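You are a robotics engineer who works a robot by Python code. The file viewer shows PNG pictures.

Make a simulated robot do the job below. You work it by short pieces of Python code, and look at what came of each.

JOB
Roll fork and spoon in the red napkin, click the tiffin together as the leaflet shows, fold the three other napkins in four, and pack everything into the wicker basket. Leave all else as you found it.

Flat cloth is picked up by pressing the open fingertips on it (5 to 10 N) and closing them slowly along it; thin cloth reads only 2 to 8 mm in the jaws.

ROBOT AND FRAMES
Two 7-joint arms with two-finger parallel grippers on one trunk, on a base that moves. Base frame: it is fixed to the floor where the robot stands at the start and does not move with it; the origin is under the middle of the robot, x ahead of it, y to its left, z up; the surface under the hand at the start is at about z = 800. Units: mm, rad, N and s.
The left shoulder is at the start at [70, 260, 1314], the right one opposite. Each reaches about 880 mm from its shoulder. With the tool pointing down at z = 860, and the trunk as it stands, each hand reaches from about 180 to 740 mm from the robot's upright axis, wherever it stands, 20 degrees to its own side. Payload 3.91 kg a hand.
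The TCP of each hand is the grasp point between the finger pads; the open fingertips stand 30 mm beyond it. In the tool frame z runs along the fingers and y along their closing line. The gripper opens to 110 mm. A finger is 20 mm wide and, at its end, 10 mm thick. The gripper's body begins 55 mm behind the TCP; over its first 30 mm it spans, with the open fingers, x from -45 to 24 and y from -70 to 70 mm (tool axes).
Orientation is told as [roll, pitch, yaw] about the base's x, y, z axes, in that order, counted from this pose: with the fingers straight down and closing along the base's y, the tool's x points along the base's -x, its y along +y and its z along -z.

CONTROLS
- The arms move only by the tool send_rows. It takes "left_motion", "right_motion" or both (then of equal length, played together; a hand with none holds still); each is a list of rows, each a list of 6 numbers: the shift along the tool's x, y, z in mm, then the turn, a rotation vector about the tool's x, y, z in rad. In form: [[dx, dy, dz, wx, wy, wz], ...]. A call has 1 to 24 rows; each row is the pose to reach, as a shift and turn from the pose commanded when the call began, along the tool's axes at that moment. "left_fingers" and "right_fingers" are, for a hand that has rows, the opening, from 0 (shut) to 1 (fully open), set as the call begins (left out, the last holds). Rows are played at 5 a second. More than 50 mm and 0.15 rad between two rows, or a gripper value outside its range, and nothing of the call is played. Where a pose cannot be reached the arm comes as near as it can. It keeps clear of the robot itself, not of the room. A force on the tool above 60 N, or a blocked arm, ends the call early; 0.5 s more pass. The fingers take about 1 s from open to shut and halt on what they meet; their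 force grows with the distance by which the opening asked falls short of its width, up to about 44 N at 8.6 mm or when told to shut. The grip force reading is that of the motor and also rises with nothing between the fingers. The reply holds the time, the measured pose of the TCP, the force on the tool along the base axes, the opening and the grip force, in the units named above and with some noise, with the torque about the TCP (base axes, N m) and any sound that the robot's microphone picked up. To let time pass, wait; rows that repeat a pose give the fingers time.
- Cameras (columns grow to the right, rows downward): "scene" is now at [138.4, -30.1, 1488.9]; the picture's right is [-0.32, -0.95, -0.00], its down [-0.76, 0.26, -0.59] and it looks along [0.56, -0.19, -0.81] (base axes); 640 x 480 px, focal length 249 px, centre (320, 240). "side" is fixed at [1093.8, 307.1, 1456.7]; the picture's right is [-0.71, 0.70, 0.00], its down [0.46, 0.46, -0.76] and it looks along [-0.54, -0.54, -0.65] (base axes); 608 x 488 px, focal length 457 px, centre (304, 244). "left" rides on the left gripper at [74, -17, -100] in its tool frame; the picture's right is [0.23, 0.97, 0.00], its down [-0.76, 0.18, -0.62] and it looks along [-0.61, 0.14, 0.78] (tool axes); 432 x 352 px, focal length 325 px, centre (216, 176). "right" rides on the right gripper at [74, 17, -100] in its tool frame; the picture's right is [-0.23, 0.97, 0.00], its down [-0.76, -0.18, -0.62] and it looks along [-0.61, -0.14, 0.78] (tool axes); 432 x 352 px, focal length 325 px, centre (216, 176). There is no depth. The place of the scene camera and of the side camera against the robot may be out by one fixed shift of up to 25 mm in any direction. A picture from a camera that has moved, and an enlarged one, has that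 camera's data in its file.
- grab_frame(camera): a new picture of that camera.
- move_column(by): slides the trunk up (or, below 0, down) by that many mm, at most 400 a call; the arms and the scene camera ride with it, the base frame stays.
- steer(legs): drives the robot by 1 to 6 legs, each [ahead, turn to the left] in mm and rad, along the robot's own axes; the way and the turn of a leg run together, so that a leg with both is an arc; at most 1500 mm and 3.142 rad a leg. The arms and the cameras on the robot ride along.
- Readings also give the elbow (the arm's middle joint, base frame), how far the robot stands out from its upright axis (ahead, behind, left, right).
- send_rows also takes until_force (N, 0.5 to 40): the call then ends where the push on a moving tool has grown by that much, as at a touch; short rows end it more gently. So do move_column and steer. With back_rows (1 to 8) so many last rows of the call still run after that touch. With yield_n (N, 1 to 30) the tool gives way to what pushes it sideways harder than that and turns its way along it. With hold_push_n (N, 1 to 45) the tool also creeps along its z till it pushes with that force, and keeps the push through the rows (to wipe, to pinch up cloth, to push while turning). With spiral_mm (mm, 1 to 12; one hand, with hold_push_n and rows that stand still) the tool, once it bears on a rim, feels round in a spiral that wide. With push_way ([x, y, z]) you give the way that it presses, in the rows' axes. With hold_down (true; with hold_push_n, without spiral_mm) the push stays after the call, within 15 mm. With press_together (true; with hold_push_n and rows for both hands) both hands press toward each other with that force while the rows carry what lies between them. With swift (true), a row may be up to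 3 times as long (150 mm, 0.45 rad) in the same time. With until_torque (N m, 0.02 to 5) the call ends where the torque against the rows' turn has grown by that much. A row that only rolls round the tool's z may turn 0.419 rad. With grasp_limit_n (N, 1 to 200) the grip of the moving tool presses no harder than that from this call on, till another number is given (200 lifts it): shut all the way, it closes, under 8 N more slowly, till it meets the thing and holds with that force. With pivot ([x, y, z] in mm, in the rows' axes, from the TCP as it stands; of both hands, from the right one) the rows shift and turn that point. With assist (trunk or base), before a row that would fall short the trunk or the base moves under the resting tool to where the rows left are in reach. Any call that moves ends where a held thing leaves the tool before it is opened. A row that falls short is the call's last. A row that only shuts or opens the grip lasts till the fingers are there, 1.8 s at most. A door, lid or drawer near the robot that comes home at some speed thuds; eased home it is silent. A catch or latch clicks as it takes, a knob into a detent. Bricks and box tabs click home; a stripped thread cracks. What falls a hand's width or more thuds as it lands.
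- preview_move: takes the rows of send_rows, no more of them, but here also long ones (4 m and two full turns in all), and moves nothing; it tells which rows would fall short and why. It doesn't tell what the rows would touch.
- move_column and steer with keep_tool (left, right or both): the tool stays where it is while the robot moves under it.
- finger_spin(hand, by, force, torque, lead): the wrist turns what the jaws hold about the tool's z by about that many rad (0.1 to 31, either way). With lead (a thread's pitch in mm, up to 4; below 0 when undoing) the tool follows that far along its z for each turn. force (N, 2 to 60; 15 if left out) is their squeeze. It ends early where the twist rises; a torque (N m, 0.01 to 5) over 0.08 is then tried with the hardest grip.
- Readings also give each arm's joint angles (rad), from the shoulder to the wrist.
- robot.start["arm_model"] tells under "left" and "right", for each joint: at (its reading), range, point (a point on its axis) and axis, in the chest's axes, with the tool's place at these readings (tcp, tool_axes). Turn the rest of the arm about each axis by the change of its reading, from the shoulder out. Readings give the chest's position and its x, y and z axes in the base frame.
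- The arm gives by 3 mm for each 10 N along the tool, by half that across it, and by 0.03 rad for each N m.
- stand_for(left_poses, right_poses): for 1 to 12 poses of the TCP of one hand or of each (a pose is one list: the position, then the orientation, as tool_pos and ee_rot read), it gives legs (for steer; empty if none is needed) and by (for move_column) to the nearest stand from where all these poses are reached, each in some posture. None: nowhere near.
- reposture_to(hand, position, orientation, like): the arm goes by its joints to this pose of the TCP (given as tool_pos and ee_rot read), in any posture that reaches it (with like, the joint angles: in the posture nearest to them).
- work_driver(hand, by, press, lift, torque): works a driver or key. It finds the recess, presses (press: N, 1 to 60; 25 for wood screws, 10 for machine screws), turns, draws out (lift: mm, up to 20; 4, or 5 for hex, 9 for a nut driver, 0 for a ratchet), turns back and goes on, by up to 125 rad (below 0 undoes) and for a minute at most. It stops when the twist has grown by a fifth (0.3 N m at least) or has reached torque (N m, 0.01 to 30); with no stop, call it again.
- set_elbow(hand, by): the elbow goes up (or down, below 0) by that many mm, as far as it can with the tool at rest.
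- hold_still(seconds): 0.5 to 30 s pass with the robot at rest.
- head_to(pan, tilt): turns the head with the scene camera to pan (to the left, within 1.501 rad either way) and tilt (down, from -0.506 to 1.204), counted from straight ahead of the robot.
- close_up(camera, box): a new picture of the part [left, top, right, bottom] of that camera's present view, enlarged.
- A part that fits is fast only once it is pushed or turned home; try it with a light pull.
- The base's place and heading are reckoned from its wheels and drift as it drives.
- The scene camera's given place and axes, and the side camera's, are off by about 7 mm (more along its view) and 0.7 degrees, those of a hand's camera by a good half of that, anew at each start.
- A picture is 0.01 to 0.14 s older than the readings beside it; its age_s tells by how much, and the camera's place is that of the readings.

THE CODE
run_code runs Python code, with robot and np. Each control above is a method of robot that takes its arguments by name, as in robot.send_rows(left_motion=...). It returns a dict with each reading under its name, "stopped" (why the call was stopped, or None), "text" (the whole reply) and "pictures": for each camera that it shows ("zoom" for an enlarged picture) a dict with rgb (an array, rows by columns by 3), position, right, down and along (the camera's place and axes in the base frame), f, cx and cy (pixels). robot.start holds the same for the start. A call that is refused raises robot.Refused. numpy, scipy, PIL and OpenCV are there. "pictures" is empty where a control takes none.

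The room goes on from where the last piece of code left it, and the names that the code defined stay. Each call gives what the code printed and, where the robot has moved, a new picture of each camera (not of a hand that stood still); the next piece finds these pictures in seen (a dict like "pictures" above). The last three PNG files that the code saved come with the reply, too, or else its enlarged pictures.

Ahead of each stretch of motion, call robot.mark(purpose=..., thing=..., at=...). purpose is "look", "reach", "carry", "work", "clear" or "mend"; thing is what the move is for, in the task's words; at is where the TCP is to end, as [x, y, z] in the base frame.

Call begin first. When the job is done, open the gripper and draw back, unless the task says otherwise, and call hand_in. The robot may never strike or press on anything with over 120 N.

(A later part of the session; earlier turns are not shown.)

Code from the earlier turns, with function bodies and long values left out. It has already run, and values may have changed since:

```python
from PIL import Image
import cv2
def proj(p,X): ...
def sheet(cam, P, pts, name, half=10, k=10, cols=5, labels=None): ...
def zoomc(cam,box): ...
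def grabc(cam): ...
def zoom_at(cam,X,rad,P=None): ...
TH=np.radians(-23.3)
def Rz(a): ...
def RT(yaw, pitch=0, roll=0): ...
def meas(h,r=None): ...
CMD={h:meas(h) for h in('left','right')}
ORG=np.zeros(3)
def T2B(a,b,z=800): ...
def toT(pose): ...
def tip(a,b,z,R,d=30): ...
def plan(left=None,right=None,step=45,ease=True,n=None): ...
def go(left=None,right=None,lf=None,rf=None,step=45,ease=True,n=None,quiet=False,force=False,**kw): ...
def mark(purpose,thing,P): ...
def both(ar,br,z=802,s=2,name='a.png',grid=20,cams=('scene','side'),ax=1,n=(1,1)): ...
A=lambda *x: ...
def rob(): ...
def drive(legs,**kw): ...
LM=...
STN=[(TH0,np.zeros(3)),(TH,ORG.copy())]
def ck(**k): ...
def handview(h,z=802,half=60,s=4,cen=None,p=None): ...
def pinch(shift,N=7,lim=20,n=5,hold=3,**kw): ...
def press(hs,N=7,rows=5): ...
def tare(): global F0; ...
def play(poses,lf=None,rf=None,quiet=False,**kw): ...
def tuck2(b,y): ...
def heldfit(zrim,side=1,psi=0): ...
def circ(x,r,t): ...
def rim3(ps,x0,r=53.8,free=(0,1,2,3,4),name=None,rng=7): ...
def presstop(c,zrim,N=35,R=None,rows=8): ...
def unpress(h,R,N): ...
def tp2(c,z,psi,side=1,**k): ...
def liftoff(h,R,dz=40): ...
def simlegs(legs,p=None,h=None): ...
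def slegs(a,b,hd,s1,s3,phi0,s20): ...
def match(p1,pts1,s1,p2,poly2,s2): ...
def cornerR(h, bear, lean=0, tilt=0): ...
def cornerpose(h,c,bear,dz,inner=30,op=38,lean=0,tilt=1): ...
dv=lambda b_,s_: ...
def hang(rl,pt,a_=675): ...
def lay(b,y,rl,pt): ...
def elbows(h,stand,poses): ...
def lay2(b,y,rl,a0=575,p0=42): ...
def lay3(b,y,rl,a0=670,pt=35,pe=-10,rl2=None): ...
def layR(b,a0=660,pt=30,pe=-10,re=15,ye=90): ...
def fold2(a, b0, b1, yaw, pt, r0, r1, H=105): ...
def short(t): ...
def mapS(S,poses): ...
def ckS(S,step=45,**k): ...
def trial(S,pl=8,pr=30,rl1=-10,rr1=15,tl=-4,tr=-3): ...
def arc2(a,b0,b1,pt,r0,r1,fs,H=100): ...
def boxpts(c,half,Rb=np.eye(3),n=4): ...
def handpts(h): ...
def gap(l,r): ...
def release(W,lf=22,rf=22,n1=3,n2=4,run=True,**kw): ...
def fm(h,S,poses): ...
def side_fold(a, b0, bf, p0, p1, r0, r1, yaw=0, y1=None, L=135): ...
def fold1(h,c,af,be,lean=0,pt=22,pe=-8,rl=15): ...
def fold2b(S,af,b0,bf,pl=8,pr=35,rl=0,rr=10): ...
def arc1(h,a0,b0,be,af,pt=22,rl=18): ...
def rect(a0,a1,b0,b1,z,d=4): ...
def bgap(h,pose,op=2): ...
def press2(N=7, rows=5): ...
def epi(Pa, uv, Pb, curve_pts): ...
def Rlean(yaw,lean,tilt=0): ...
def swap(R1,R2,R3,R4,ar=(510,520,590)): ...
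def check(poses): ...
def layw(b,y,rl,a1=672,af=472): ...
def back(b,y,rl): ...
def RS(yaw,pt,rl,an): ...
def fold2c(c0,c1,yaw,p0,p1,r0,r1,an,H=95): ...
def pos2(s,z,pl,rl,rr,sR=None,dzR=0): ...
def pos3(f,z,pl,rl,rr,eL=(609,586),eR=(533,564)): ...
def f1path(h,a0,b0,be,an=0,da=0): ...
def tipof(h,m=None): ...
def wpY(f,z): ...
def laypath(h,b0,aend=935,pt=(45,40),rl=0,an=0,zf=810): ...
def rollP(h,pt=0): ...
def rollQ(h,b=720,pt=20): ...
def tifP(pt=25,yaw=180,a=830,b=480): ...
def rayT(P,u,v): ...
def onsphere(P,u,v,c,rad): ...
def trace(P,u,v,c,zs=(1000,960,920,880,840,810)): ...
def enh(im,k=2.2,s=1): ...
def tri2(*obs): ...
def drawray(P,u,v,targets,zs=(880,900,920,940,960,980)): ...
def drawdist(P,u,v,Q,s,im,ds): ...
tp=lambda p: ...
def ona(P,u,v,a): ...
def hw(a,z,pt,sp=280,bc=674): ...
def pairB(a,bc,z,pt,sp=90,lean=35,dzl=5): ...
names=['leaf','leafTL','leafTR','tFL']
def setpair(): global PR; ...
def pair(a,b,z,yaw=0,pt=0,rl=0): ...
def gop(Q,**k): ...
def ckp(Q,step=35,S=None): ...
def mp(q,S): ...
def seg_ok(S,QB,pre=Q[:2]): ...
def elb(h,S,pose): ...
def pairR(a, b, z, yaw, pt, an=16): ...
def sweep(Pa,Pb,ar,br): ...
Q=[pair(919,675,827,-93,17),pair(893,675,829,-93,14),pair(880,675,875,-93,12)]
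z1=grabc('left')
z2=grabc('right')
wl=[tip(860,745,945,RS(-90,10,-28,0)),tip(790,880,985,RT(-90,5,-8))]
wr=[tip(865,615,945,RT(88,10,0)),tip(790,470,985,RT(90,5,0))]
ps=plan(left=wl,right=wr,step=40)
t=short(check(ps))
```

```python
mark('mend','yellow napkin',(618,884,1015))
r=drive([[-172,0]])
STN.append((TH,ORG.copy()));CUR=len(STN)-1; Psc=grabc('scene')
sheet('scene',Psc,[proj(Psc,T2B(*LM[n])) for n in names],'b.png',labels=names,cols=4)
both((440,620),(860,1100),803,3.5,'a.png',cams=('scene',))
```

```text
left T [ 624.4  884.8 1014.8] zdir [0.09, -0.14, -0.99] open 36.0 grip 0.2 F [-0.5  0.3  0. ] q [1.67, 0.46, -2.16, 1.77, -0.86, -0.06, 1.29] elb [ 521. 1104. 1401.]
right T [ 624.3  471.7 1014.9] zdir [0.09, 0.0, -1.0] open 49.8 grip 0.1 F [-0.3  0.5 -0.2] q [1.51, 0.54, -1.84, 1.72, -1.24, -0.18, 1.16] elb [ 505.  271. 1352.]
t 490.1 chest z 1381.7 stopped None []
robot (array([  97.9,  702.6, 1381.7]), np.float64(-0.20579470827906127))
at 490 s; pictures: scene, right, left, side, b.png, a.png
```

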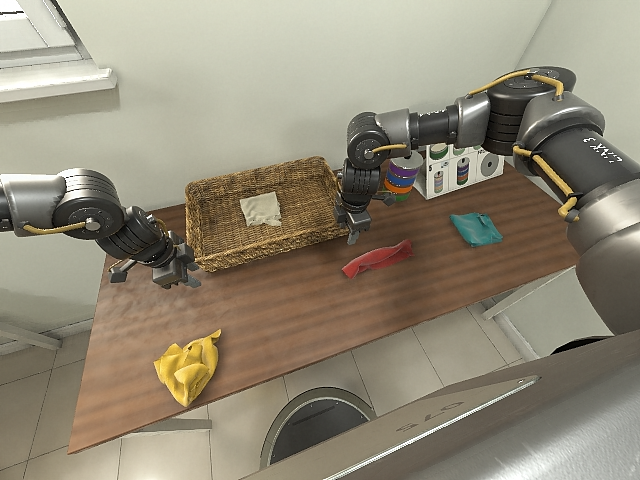

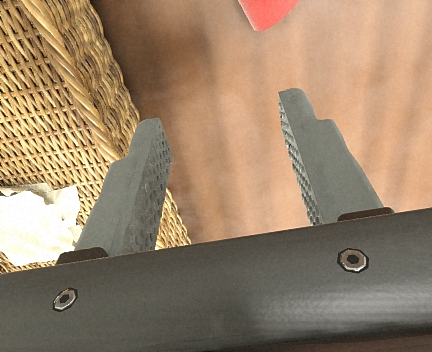

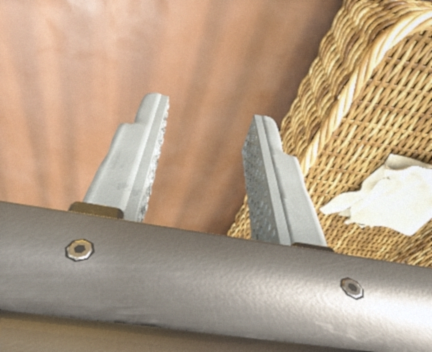

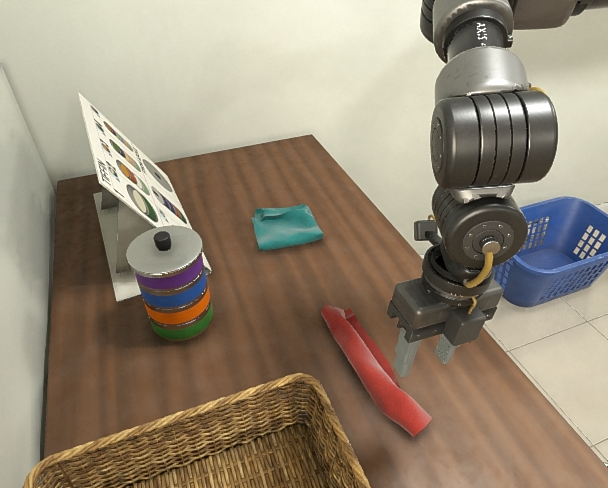

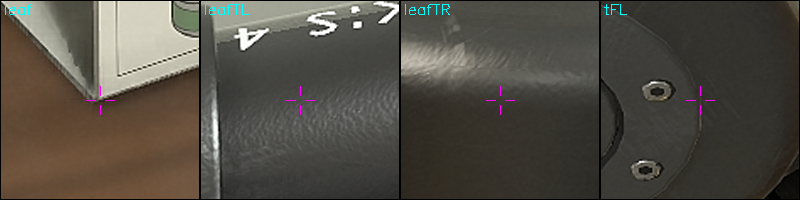

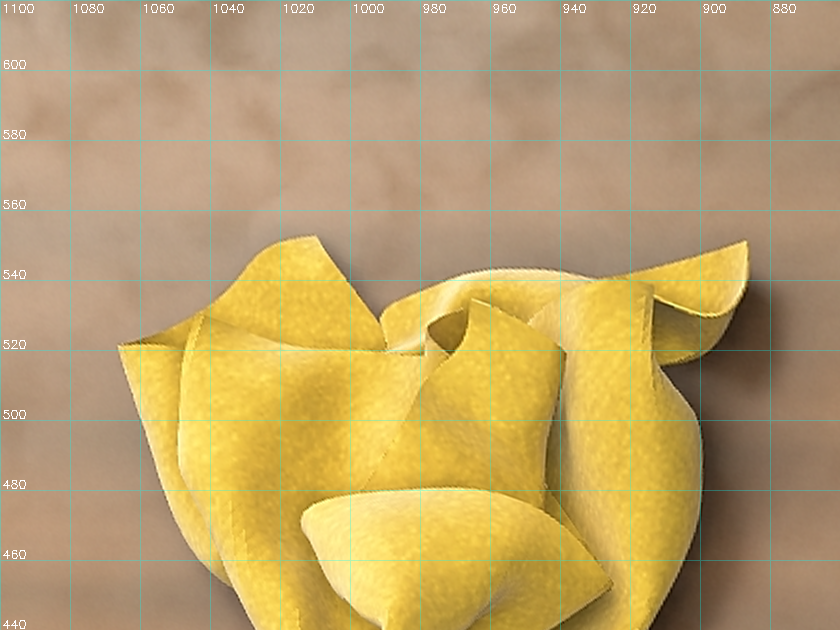

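```python
RA=RT(-90,-1.5,0)
mark('mend','yellow napkin',(549,1014,868))
r=go(left=[tip(570,985,910,RT(-90,1,-3)),tip(549,1014,838,RA)],step=40)
Image.fromarray(handview('left')).save('a.png')
ZL=zoomc('left',[90,10,310,190]);Image.fromarray(enh(ZL['rgb'],1.6,2)).save('b.png')
```

```text
left T [ 550.1 1014.5  868.1] zdir [-0.03, -0.0, -1.0] open 36.0 grip 0.1 F [-0.4  0.1  0.2] q [1.32, 0.65, -2.13, 1.62, -0.88, -0.21, 0.96] elb [ 472. 1171. 1287.]
t 491.9 chest z 1381.8 stopped None ["left joints allow a turn about the tool's z of: [4.014, -2.269]"]
at 492 s; pictures: scene, left, side, a.png, b.png
```

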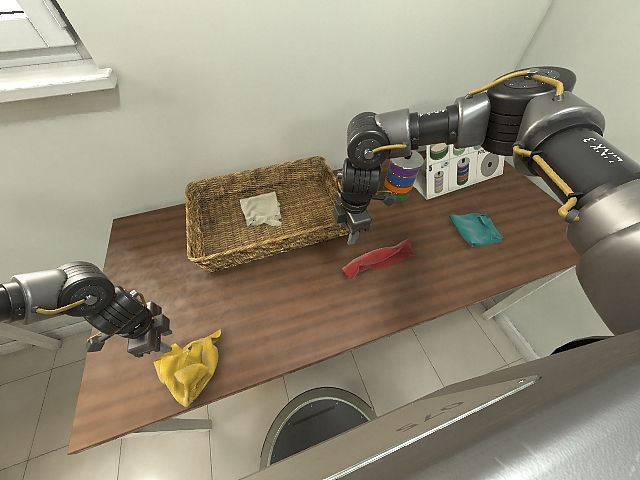

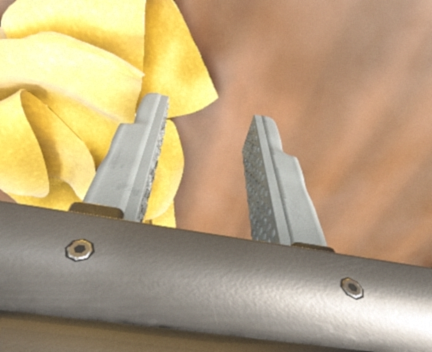

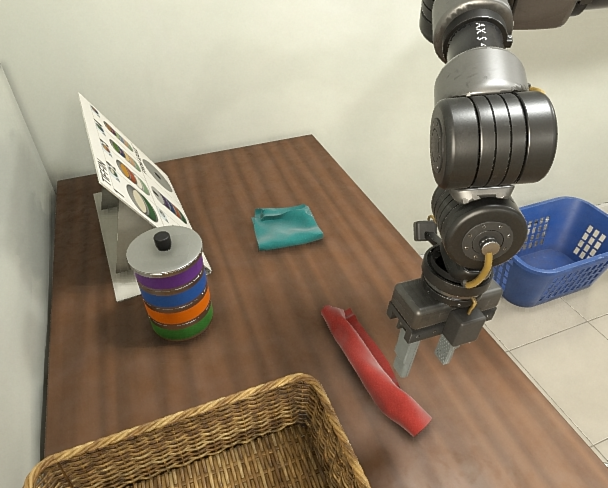

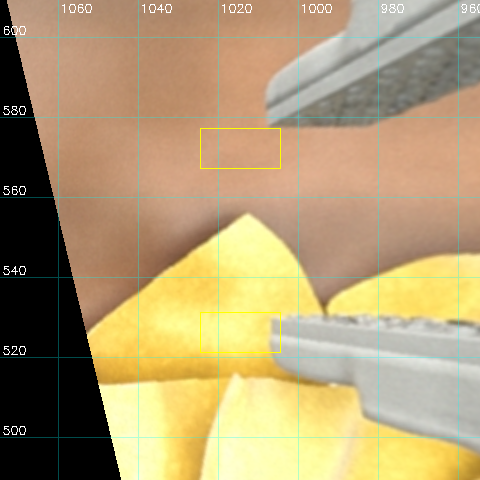

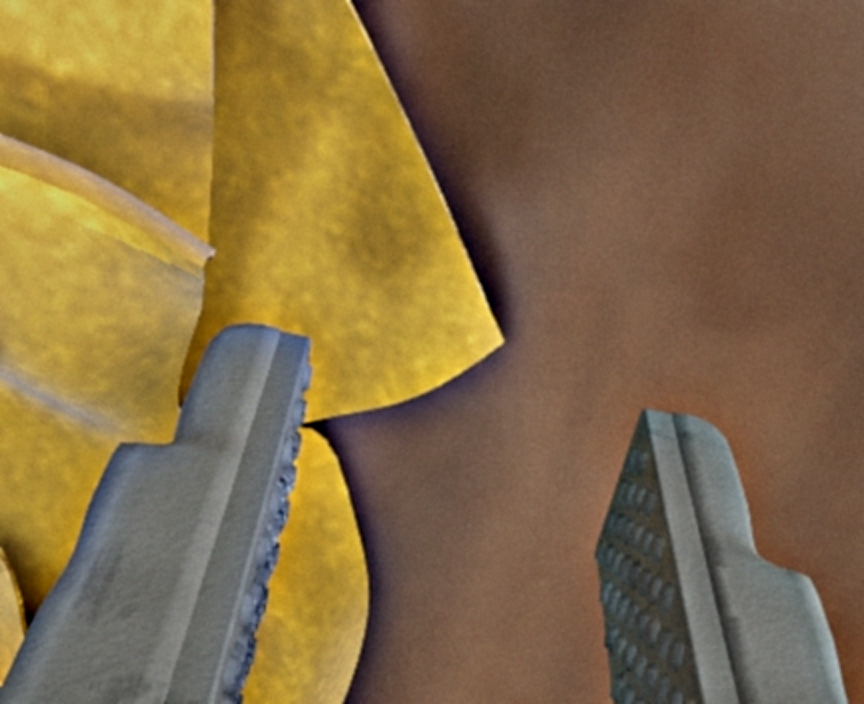

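```python
tare()
mark('mend','yellow napkin',(536,1015,831))
go(left=[tip(551,1014.5,805,RA)],step=20,quiet=True)
r,pw=press(['left'],6)
r=pinch({'left':(-16,0)},N=6,lim=40,n=5,push_way=pw)
ZL=zoomc('left',[110,20,330,200]);Image.fromarray(enh(ZL['rgb'],1.6,2)).save('b.png')
```

```text
left T [ 551.7 1014.6  830.9] zdir [-0.03, -0.0, -1.0] open 36.0 grip 0.0 F [-1.2  1.   5.9] q [1.24, 0.61, -2.13, 1.51, -0.82, -0.21, 0.89] elb [ 471. 1158. 1260.]
t 493.9 chest z 1381.9 stopped None ["left joints allow a turn about the tool's z of: [4.014, -2.269]"]
{'left': [-0.02, -0.08, 0.04]}
left T [ 536.7 1014.2  831.3] zdir [-0.02, -0.0, -1.0] open 1.6 grip 44.3 F [ 0.6 -0.3  4.4] q [1.23, 0.64, -2.13, 1.57, -0.82, -0.25, 0.91] elb [ 465. 1165. 1259.]
t 495.8 chest z 1381.8 stopped None ["left joints allow a turn about the tool's z of: [4.014, -2.269]"]
at 496 s; pictures: scene, left, side, b.png
```

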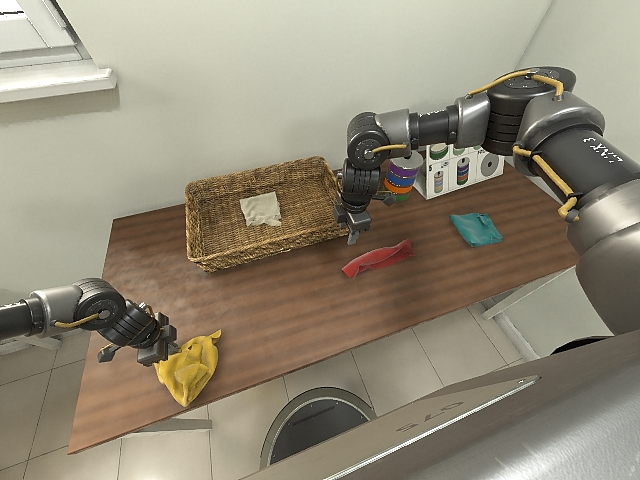

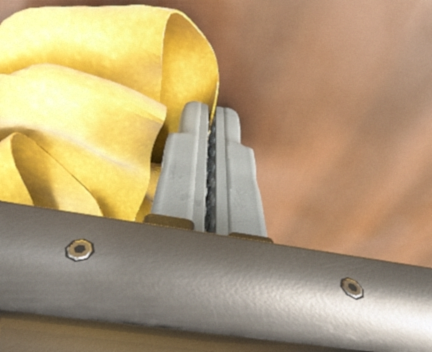

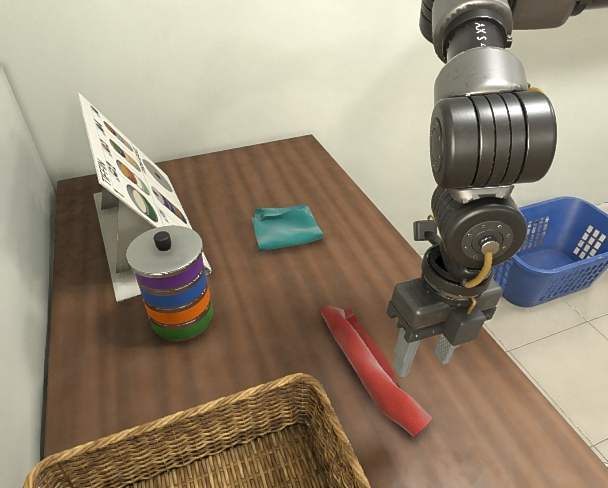

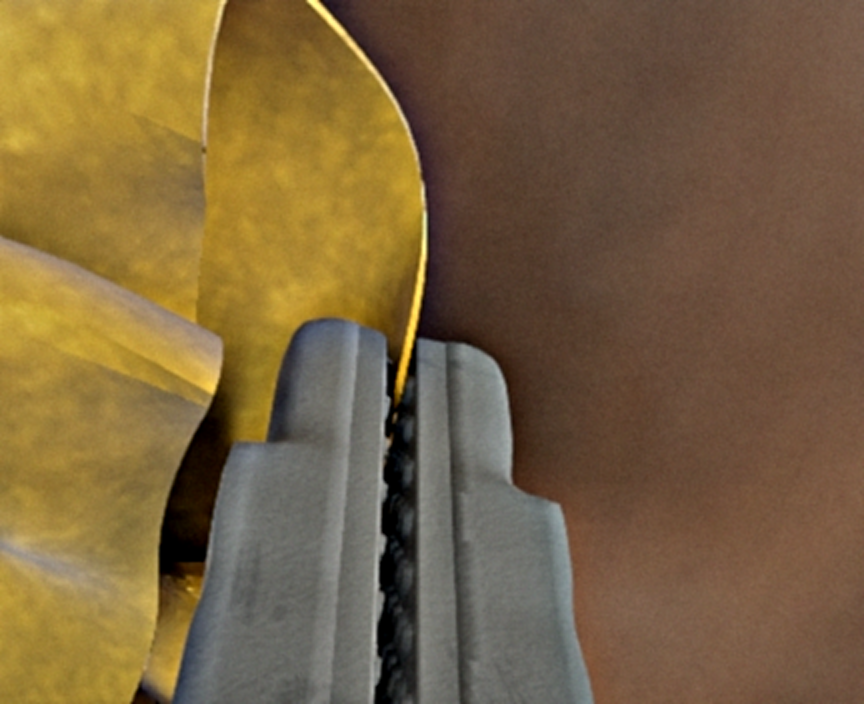

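```python
CMD['left']=(meas('left')[0]-A(0,0,2),Rz(TH)@RA)
wl=[tip(560,1008,860,RT(-90,0)),tip(592,950,1020,RT(-90,6)),tip(580,810,1200,RT(-90,18))]
RGr=RS(90,0,65,-30)
wr=[tip(540,600,960,RGr)]
ps=plan(left=wl,right=wr,step=35);t=short(check(ps));print(len(ps['left']),t,min(gap(l,r) for l,r in zip(ps['left'],ps['right'])))
if t=='OK':
    mark('mend','yellow napkin',wl[-1][0])
    r=play(ps)
    g=tipof('left')
    Z=zoom_at('scene',T2B(*(g-A(0,0,190))),130);Image.fromarray(enh(Z['rgb'],1.8,1.8)).save('a.png')
    ZR=grabc('right');ZL=grabc('left');Image.fromarray(np.hstack([enh(ZL['rgb'],1.6,1.5),enh(ZR['rgb'],1.6,1.5)])).save('b.png')
```

```text
15 OK 297.6
left T [ 570.   810.2 1227.3] zdir [0.31, -0.0, -0.95] open 1.6 grip 44.4 F [-0.4 -0.2  0.1] q [2.14, 0.25, -1.94, 2.17, -1.18, 0.04, 1.88] elb [ 490. 1026. 1574.]
right T [527.7 576.6 972.7] zdir [0.46, 0.78, -0.42] open 49.8 grip 0.0 F [-0.1  0.6 -0.4] q [0.7, 0.9, -1.6, 2.0, 0.11, -0.19, 0.81] elb [ 332.  166. 1182.]
t 499.4 chest z 1382.3 stopped None ["left joints allow a turn about the tool's z of: [4.887, -1.047]", "right joints allow a turn about the tool's z of: [2.269, -3.84]"]
at 502 s; pictures: scene, right, left, side, a.png, b.png
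```

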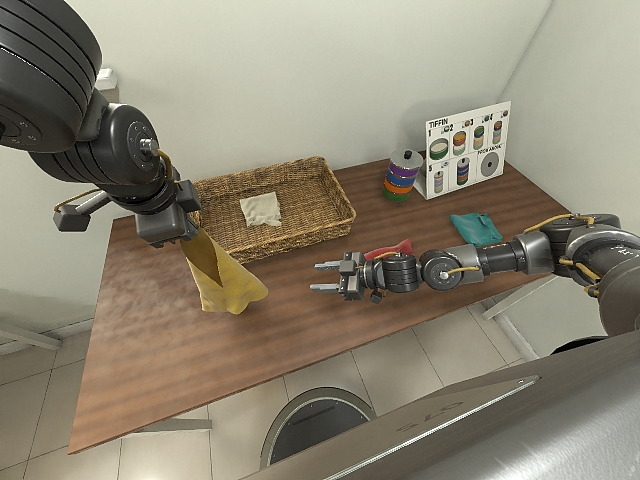

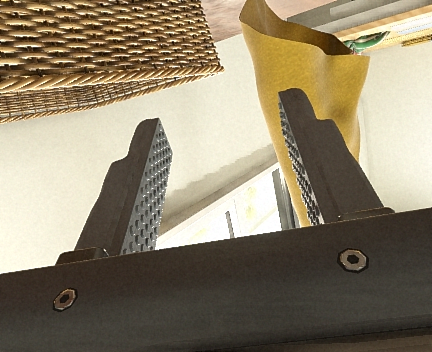

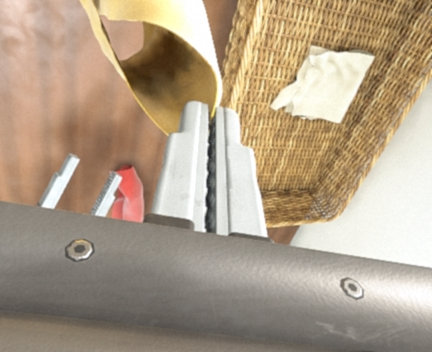

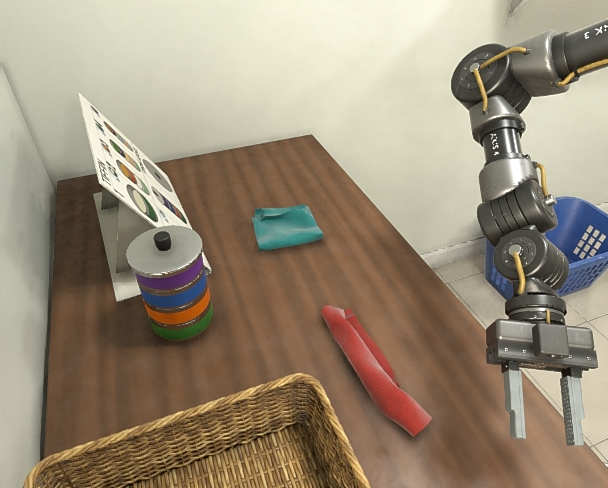

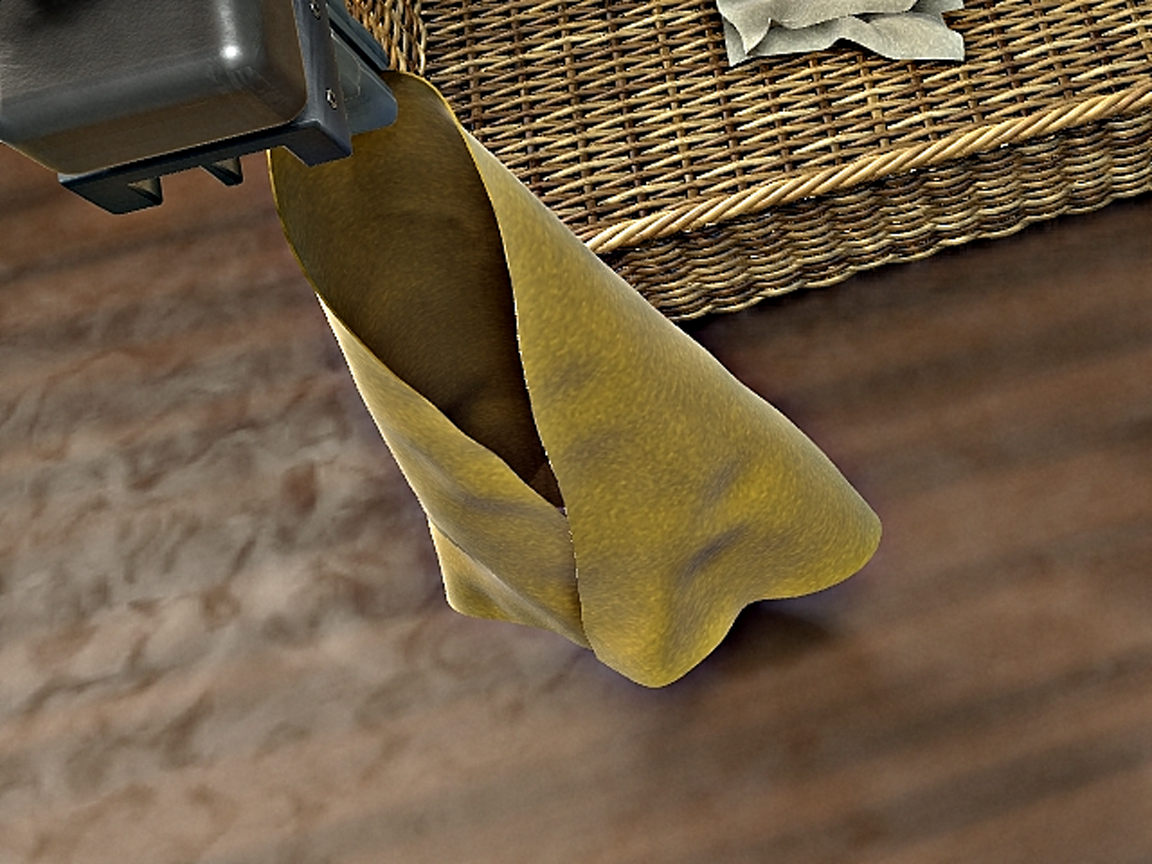

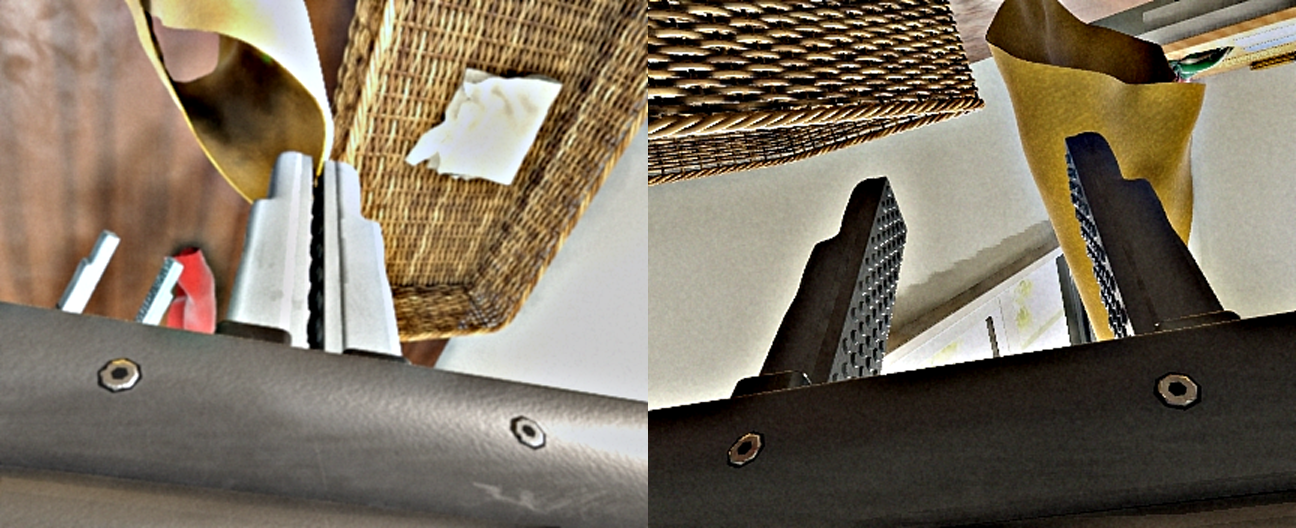

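```python
Z=zoom_at('scene',T2B(530,800,930),60);ZR=zoomc('right',[270,0,400,106]);ZL=zoomc('left',[70,0,240,139])
Image.fromarray(enh(Z['rgb'],2.2,1.8)).save('a.png')
Image.fromarray(np.hstack([enh(ZL['rgb'],1.6,1.5),enh(ZR['rgb'],2,1.5)])).save('b.png')
```

```text
at 504 s; pictures: a.png, b.png
```

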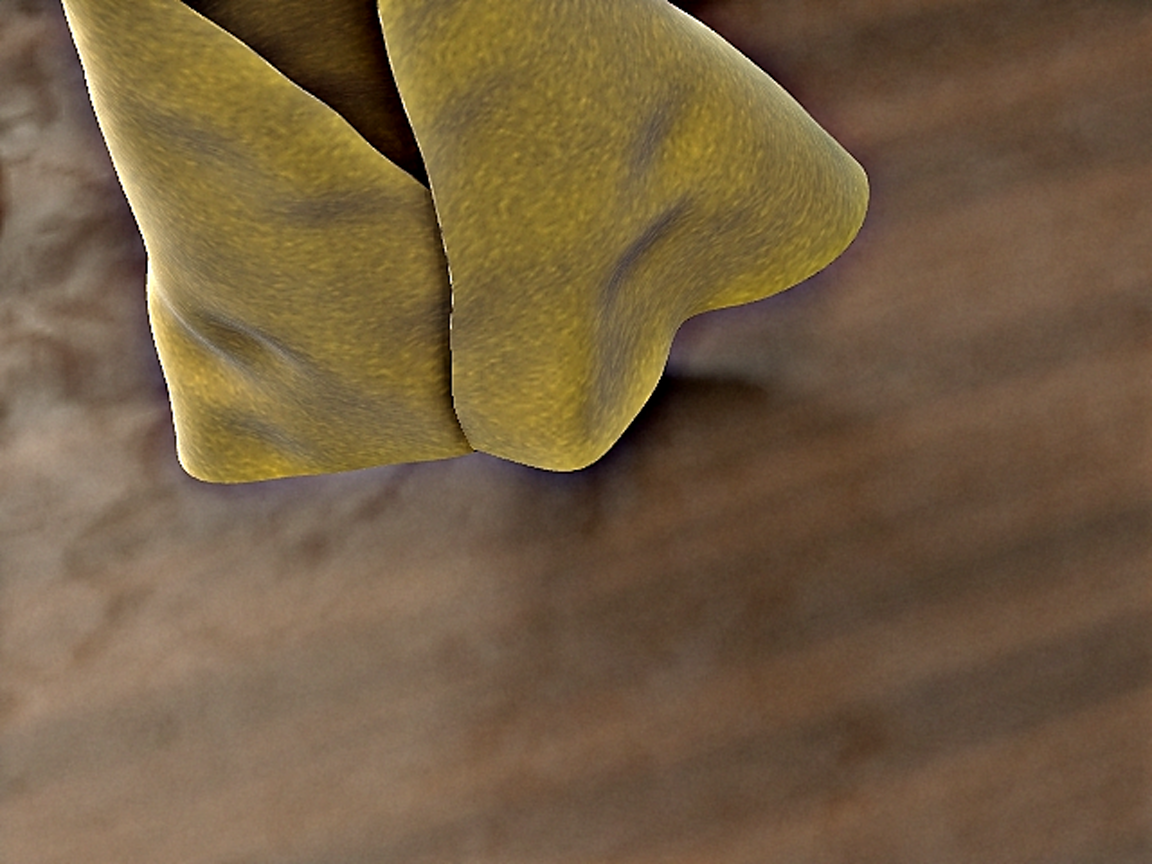

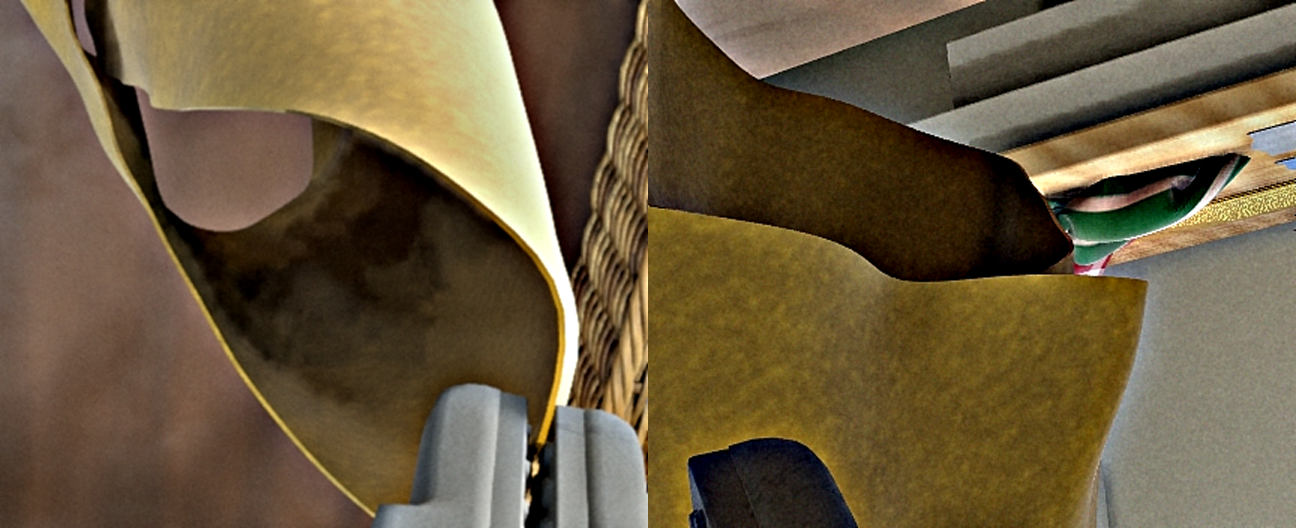

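```python
for nm,uv in {'tipturn':(570,470),'corner':(472,449),'c2':(453,405)}.items(): print(nm,tri2((Z,uv[0]/1.8,uv[1]/1.8),(ZR,(1145-648)/1.5,281/1.5)))
for nm,uv in {'leftturn':(190,478),'mid':(330,474)}.items():
    for uv2 in [(1010,158),(1070,245)]: print(nm,uv2,tri2((Z,uv[0]/1.8,uv[1]/1.8),(ZR,(uv2[0]-648)/1.5,uv2[1]/1.5)))
print(g,onsphere(Z,472/1.8,449/1.8,g,278),onsphere(Z,455/1.8,410/1.8,g,278))
ZLf=grabc('left')
i1,i2=drawray(Z,472/1.8,449/1.8,[(ZLf,2),(ZR,1.5)],zs=(900,915,930,945,960));Image.fromarray(i1).save('a.png');Image.fromarray(i2).save('b.png')
```

```text
tipturn (array([517.9, 801.7, 938.9]), [1.2, 1.2])
corner (array([525.7, 822.5, 939.8]), [2.8, 2.8])
c2 (array([531.1, 825.2, 941.9]), [8.1, 8.1])
leftturn (1010, 158) (array([562.1, 896.5, 903.1]), [0.6, 0.6])
leftturn (1070, 245) (array([550.3, 889.1, 925.5]), [0.1, 0.1])
mid (1010, 158) (array([552.1, 863.1, 906.2]), [2.2, 2.2])
mid (1070, 245) (array([541.6, 857.5, 926.7]), [1.6, 1.6])
[ 579.2  810.1 1198.7] (158, array([ -43.,   16., -274.]), array([-233.,  -75.,  131.])) (152, array([ -32.,   19., -276.]), array([-231.,  -75.,  135.]))
at 504 s; pictures: a.png, b.png
```

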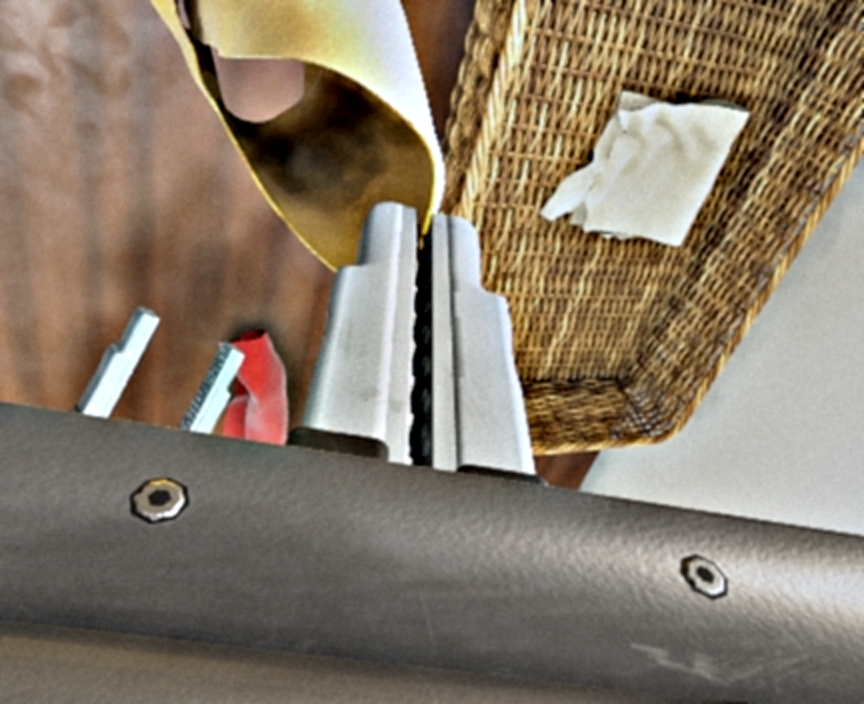

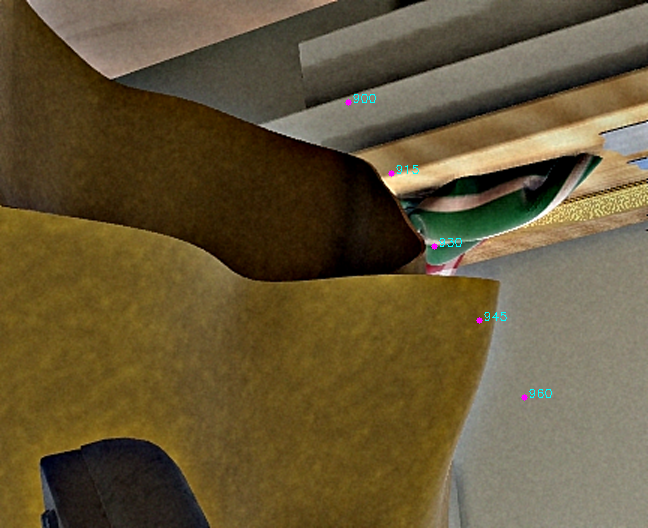

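```python
for (a,b,z,pt,rl) in [(580,810,1200,18,0),(600,780,1190,10,0),(620,760,1180,5,0),(620,760,1180,5,-10),(620,760,1180,5,10),(640,800,1180,5,0),(600,740,1170,0,0)]:
    out=[]
    for yaw in(-30,-20,-10,0,10):
        out.append((yaw,ck(left=[tip(a,b,z,RT(yaw,pt,rl))])[:5]=='every'))
    print((a,b,z,pt,rl),[y for y,o in out if o])
for b in (680,720,750):
    out=[]
    for th in (-30,-20,-10,0,10):
        R_=RS(90,0,68,th-90);tg=A(600,b,930)
        out.append((th,short(check(plan(right=[tip(*(tg-70*R_[:,2]),R_),tip(*tg,R_)])))[:22]))
    print(b,out)
```

```text
(580, 810, 1200, 18, 0) [-30]
(600, 780, 1190, 10, 0) [-30, -20]
(620, 760, 1180, 5, 0) [-30, -20, -10]
(620, 760, 1180, 5, -10) [-30, -20, -10]
(620, 760, 1180, 5, 10) [-30, -20, -10]
(640, 800, 1180, 5, 0) [-30, -20, -10, 0]
(600, 740, 1170, 0, 0) [-30, -20, -10]
680 [(-30, 'r:9, 10, 11, 1 the arm'), (-20, 'r:10, 11, 12,  the arm'), (-10, 'r:10, 11 the arm would'), (0, 'OK'), (10, 'OK')]
720 [(-30, 'r:8, 9, 10, 11 the arm'), (-20, 'r:9, 10, 11, 1 the arm'), (-10, 'r:9, 10, 11, 1 the arm'), (0, 'OK'), (10, 'OK')]
750 [(-30, 'r:8, 9, 10, 11 the arm'), (-20, 'r:8, 9, 10, 11 the arm'), (-10, 'r:9, 10, 11, 1 the arm'), (0, 'r:9, 10, 11 the arm wo'), (10, 'OK')]
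at 504 s; pictures: scene, side
```

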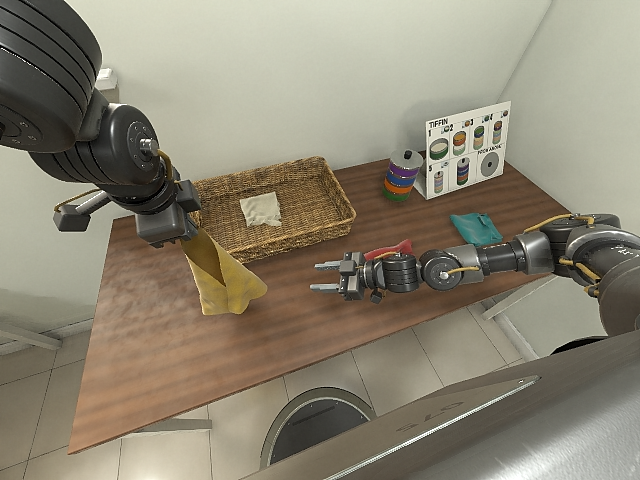

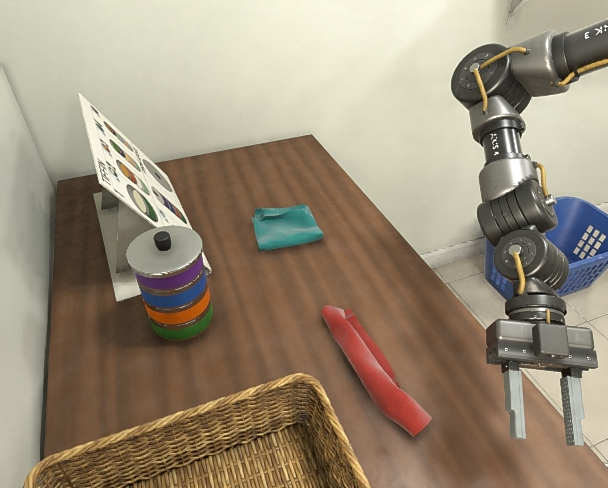

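```python
RGr=RS(90,0,68,-88)
wl=[tip(618,758,1184,RT(-10,5))];wr=[tip(500,640,975,RS(90,0,67,-55)),tip(495,700,968,RGr)]
ps=plan(left=wl,right=wr,step=30);t=short(check(ps));print(len(ps['left']),t,min(gap(l,r) for l,r in zip(ps['left'],ps['right'])))
if t=='OK':
    mark('mend','yellow napkin',wr[-1][0])
    r=play(ps,rf=34)
    g=tipof('left')
    Z=zoom_at('scene',T2B(590,730,940),75);Image.fromarray(enh(Z['rgb'],2,1.8)).save('a.png')
    ZR=grabc('right');ZL=grabc('left');Image.fromarray(np.hstack([enh(ZL['rgb'],1.6,1.5),enh(ZR['rgb'],1.6,1.5)])).save('b.png')
```

```text
16 OK 227.3
left T [ 614.5  757.1 1214.6] zdir [0.09, -0.0, -1.0] open 1.6 grip 44.2 F [-0.3 -0.1 -0.1] q [1.99, 0.13, -1.86, 1.72, -1.28, 0.28, 2.98] elb [ 519.  981. 1527.]
right T [465.6 699.2 979.3] zdir [0.93, 0.03, -0.37] open 33.8 grip 0.0 F [-0.2  0.8 -0.3] q [-0.14, -0.05, -1.22, 1.91, 1.3, -0.35, -0.4] elb [ 124.  490. 1007.]
t 507.3 chest z 1381.6 stopped None ["left joints allow a turn about the tool's z of: [6.283, 0.0]", "right joints allow a turn about the tool's z of: [2.269, -2.618]"]
at 508 s; pictures: scene, right, left, side, a.png, b.png
```

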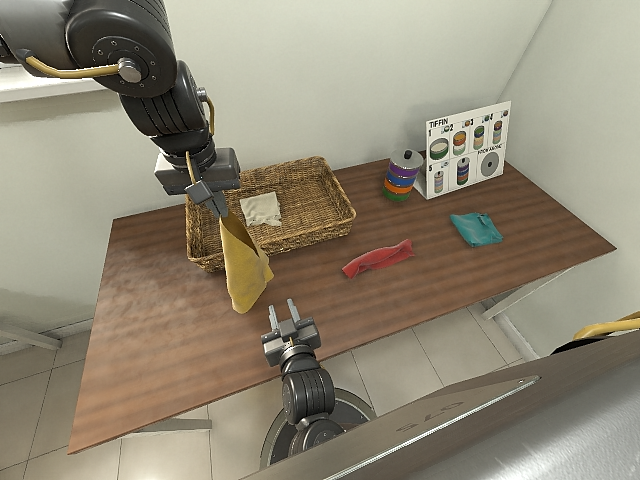

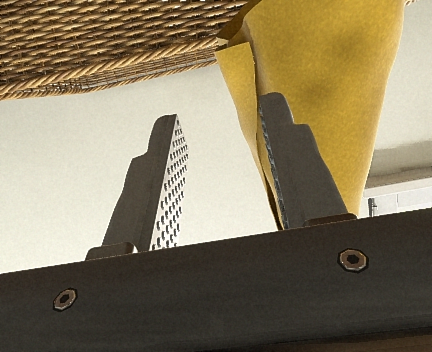

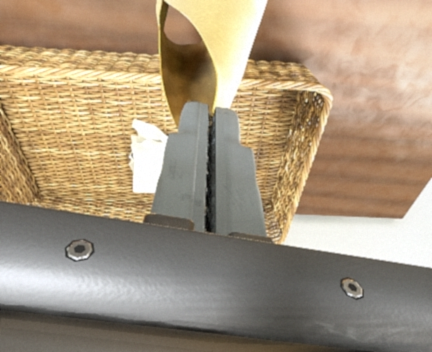

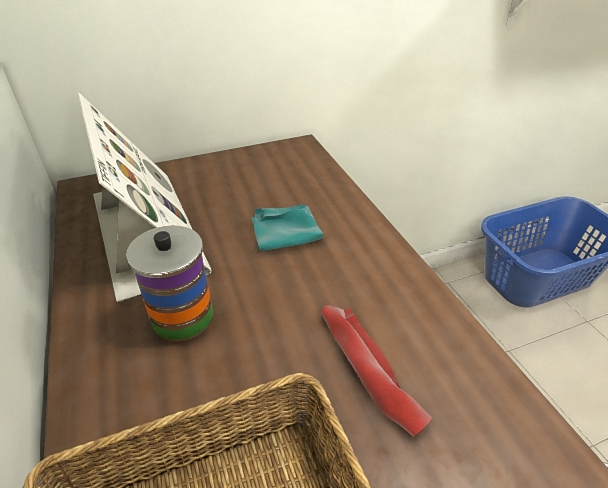

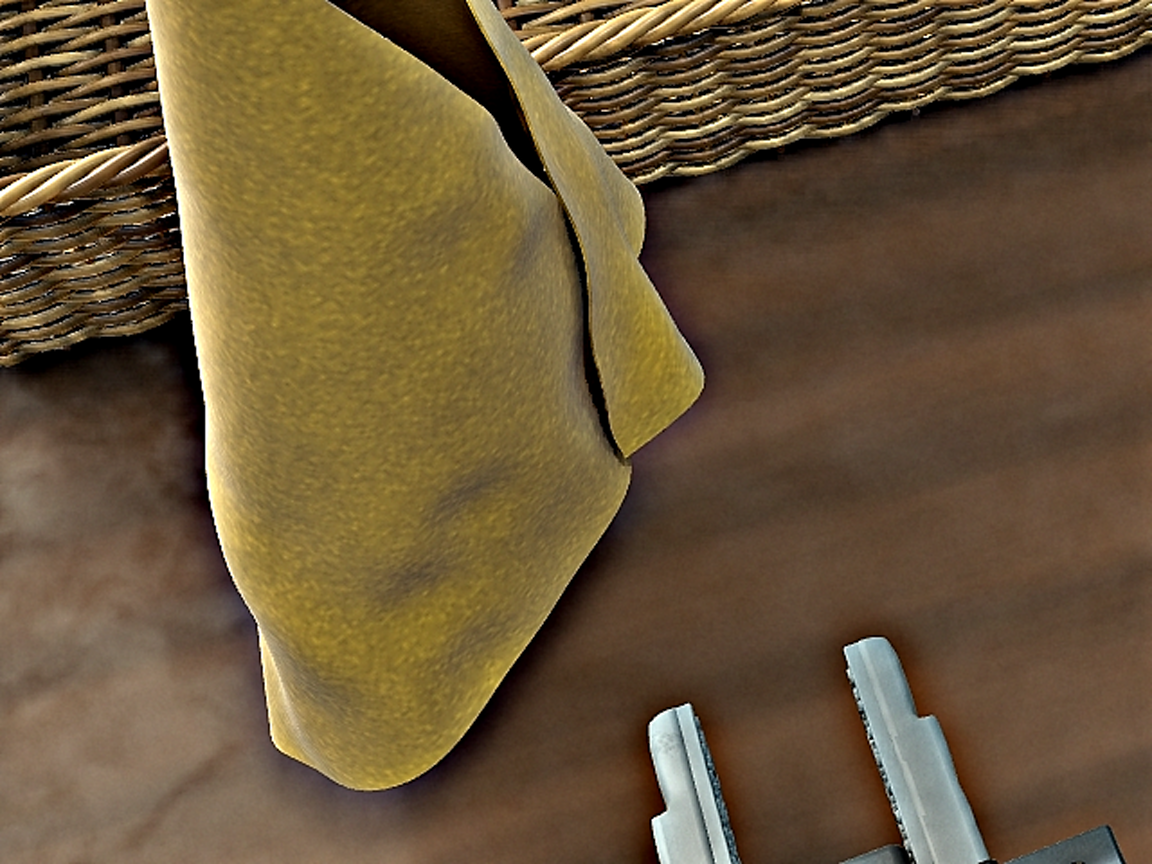

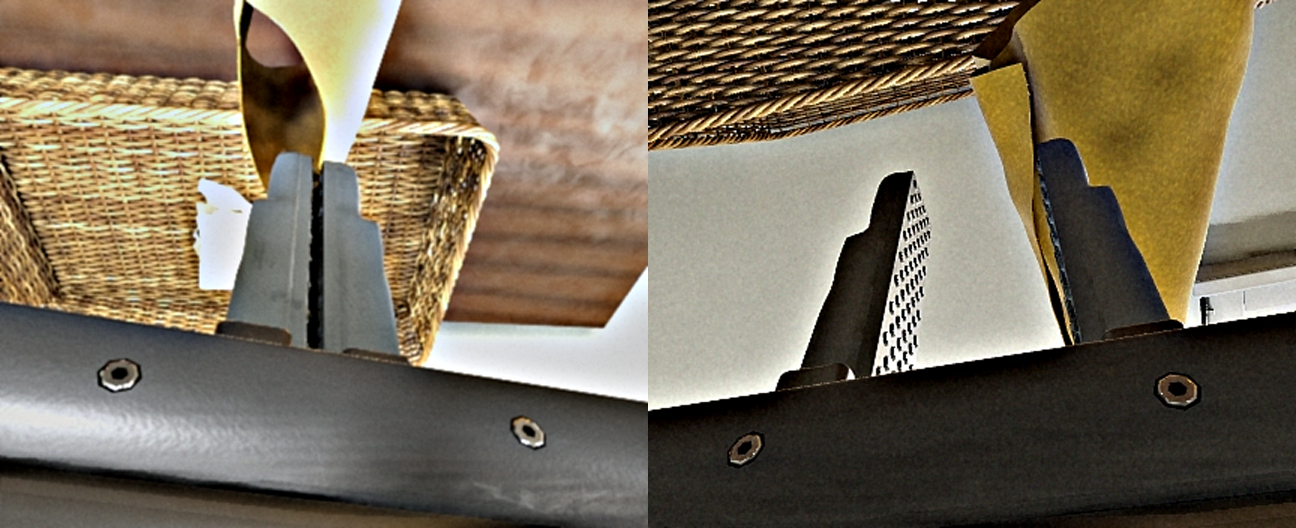

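```python
Z=zoom_at('scene',T2B(590,720,930),35);ZR=zoomc('right',[190,0,300,90])
Image.fromarray(enh(Z['rgb'],2,1.6)).save('a.png');Image.fromarray(enh(ZR['rgb'],2,2)).save('b.png')
Z0=zoom_at('scene',T2B(590,730,940),75);ZR0=grabc('right')
print('corner',tri2((Z0,625/1.8,458/1.8),(ZR0,374/1.5,63/1.5)))
print('turn',tri2((Z0,703/1.8,388/1.8),(ZR0,324/1.5,78/1.5)))
print('inner',tri2((Z0,630/1.8,480/1.8),(ZR0,366/1.5,28/1.5)))
```

```text
corner (array([585.9, 722.1, 928.5]), [1.4, 1.4])
turn (array([598.9, 698.6, 928.9]), [1.3, 1.3])
inner (array([587.6, 722.2, 913.5]), [0.6, 0.6])
at 508 s; pictures: a.png, b.png
```

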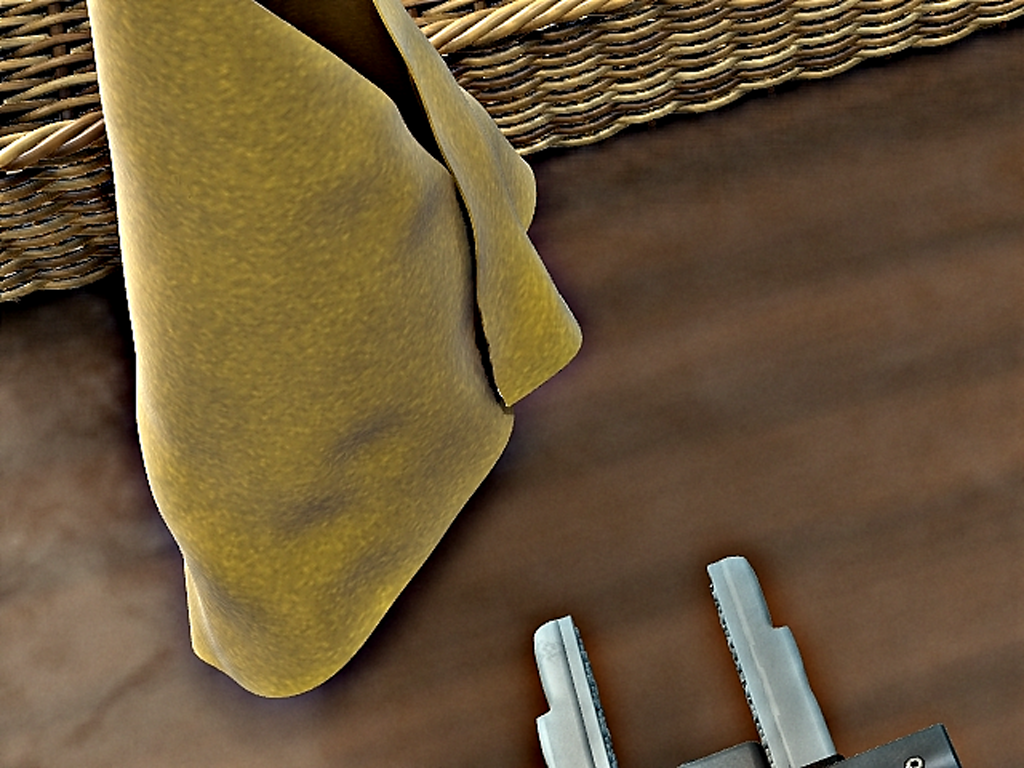

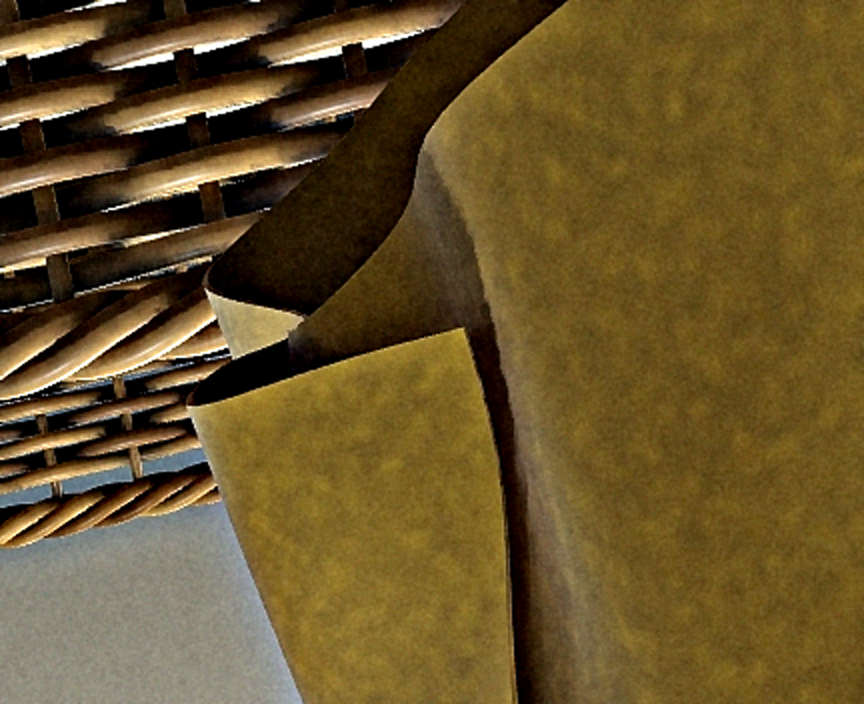

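```python
ZR=zoomc('right',[200,20,400,240]);Zs=zoom_at('scene',T2B(600,735,1030),100)
im1=enh(Zs['rgb'],2,1.6).copy();im2=enh(ZR['rgb'],2,2.2).copy()
for (u,v) in [(605,400),(592,330),(585,265),(565,205),(540,160),(515,95),(490,40),(468,0)]:
    o,d=rayT(Z0,u/1.8,v/1.8)
    pts=[o+(a-o[0])/d[0]*d for a in np.arange(575,616,10)]
    for X in pts:
        uv=proj(ZR,T2B(*X))*2.2;cv2.circle(im2,(int(uv[0]),int(uv[1])),2,(255,0,255),-1)
    uv=proj(ZR,T2B(*pts[0]))*2.2;cv2.putText(im2,str(v),(int(uv[0])+4,int(uv[1])),0,0.4,(0,255,255),1)
    print(v,[X.round().astype(int).tolist() for X in pts])
Image.fromarray(im1).save('a.png');Image.fromarray(im2).save('b.png')
```

```text
400 [[575, 719, 978], [585, 720, 961], [595, 721, 944], [605, 722, 927], [615, 723, 910]]
330 [[575, 717, 1010], [585, 717, 994], [595, 718, 978], [605, 719, 962], [615, 720, 946]]
265 [[575, 713, 1037], [585, 714, 1022], [595, 715, 1006], [605, 716, 991], [615, 716, 976]]
205 [[575, 713, 1062], [585, 714, 1047], [595, 714, 1033], [605, 715, 1018], [615, 716, 1003]]
160 [[575, 715, 1080], [585, 715, 1066], [595, 716, 1052], [605, 717, 1038], [615, 718, 1024]]
95 [[575, 715, 1104], [585, 716, 1091], [595, 717, 1077], [605, 717, 1064], [615, 718, 1051]]
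40 [[575, 716, 1123], [585, 717, 1110], [595, 718, 1098], [605, 718, 1085], [615, 719, 1072]]
0 [[575, 717, 1137], [585, 718, 1124], [595, 719, 1112], [605, 720, 1100], [615, 721, 1088]]
at 508 s; pictures: a.png, b.png
```

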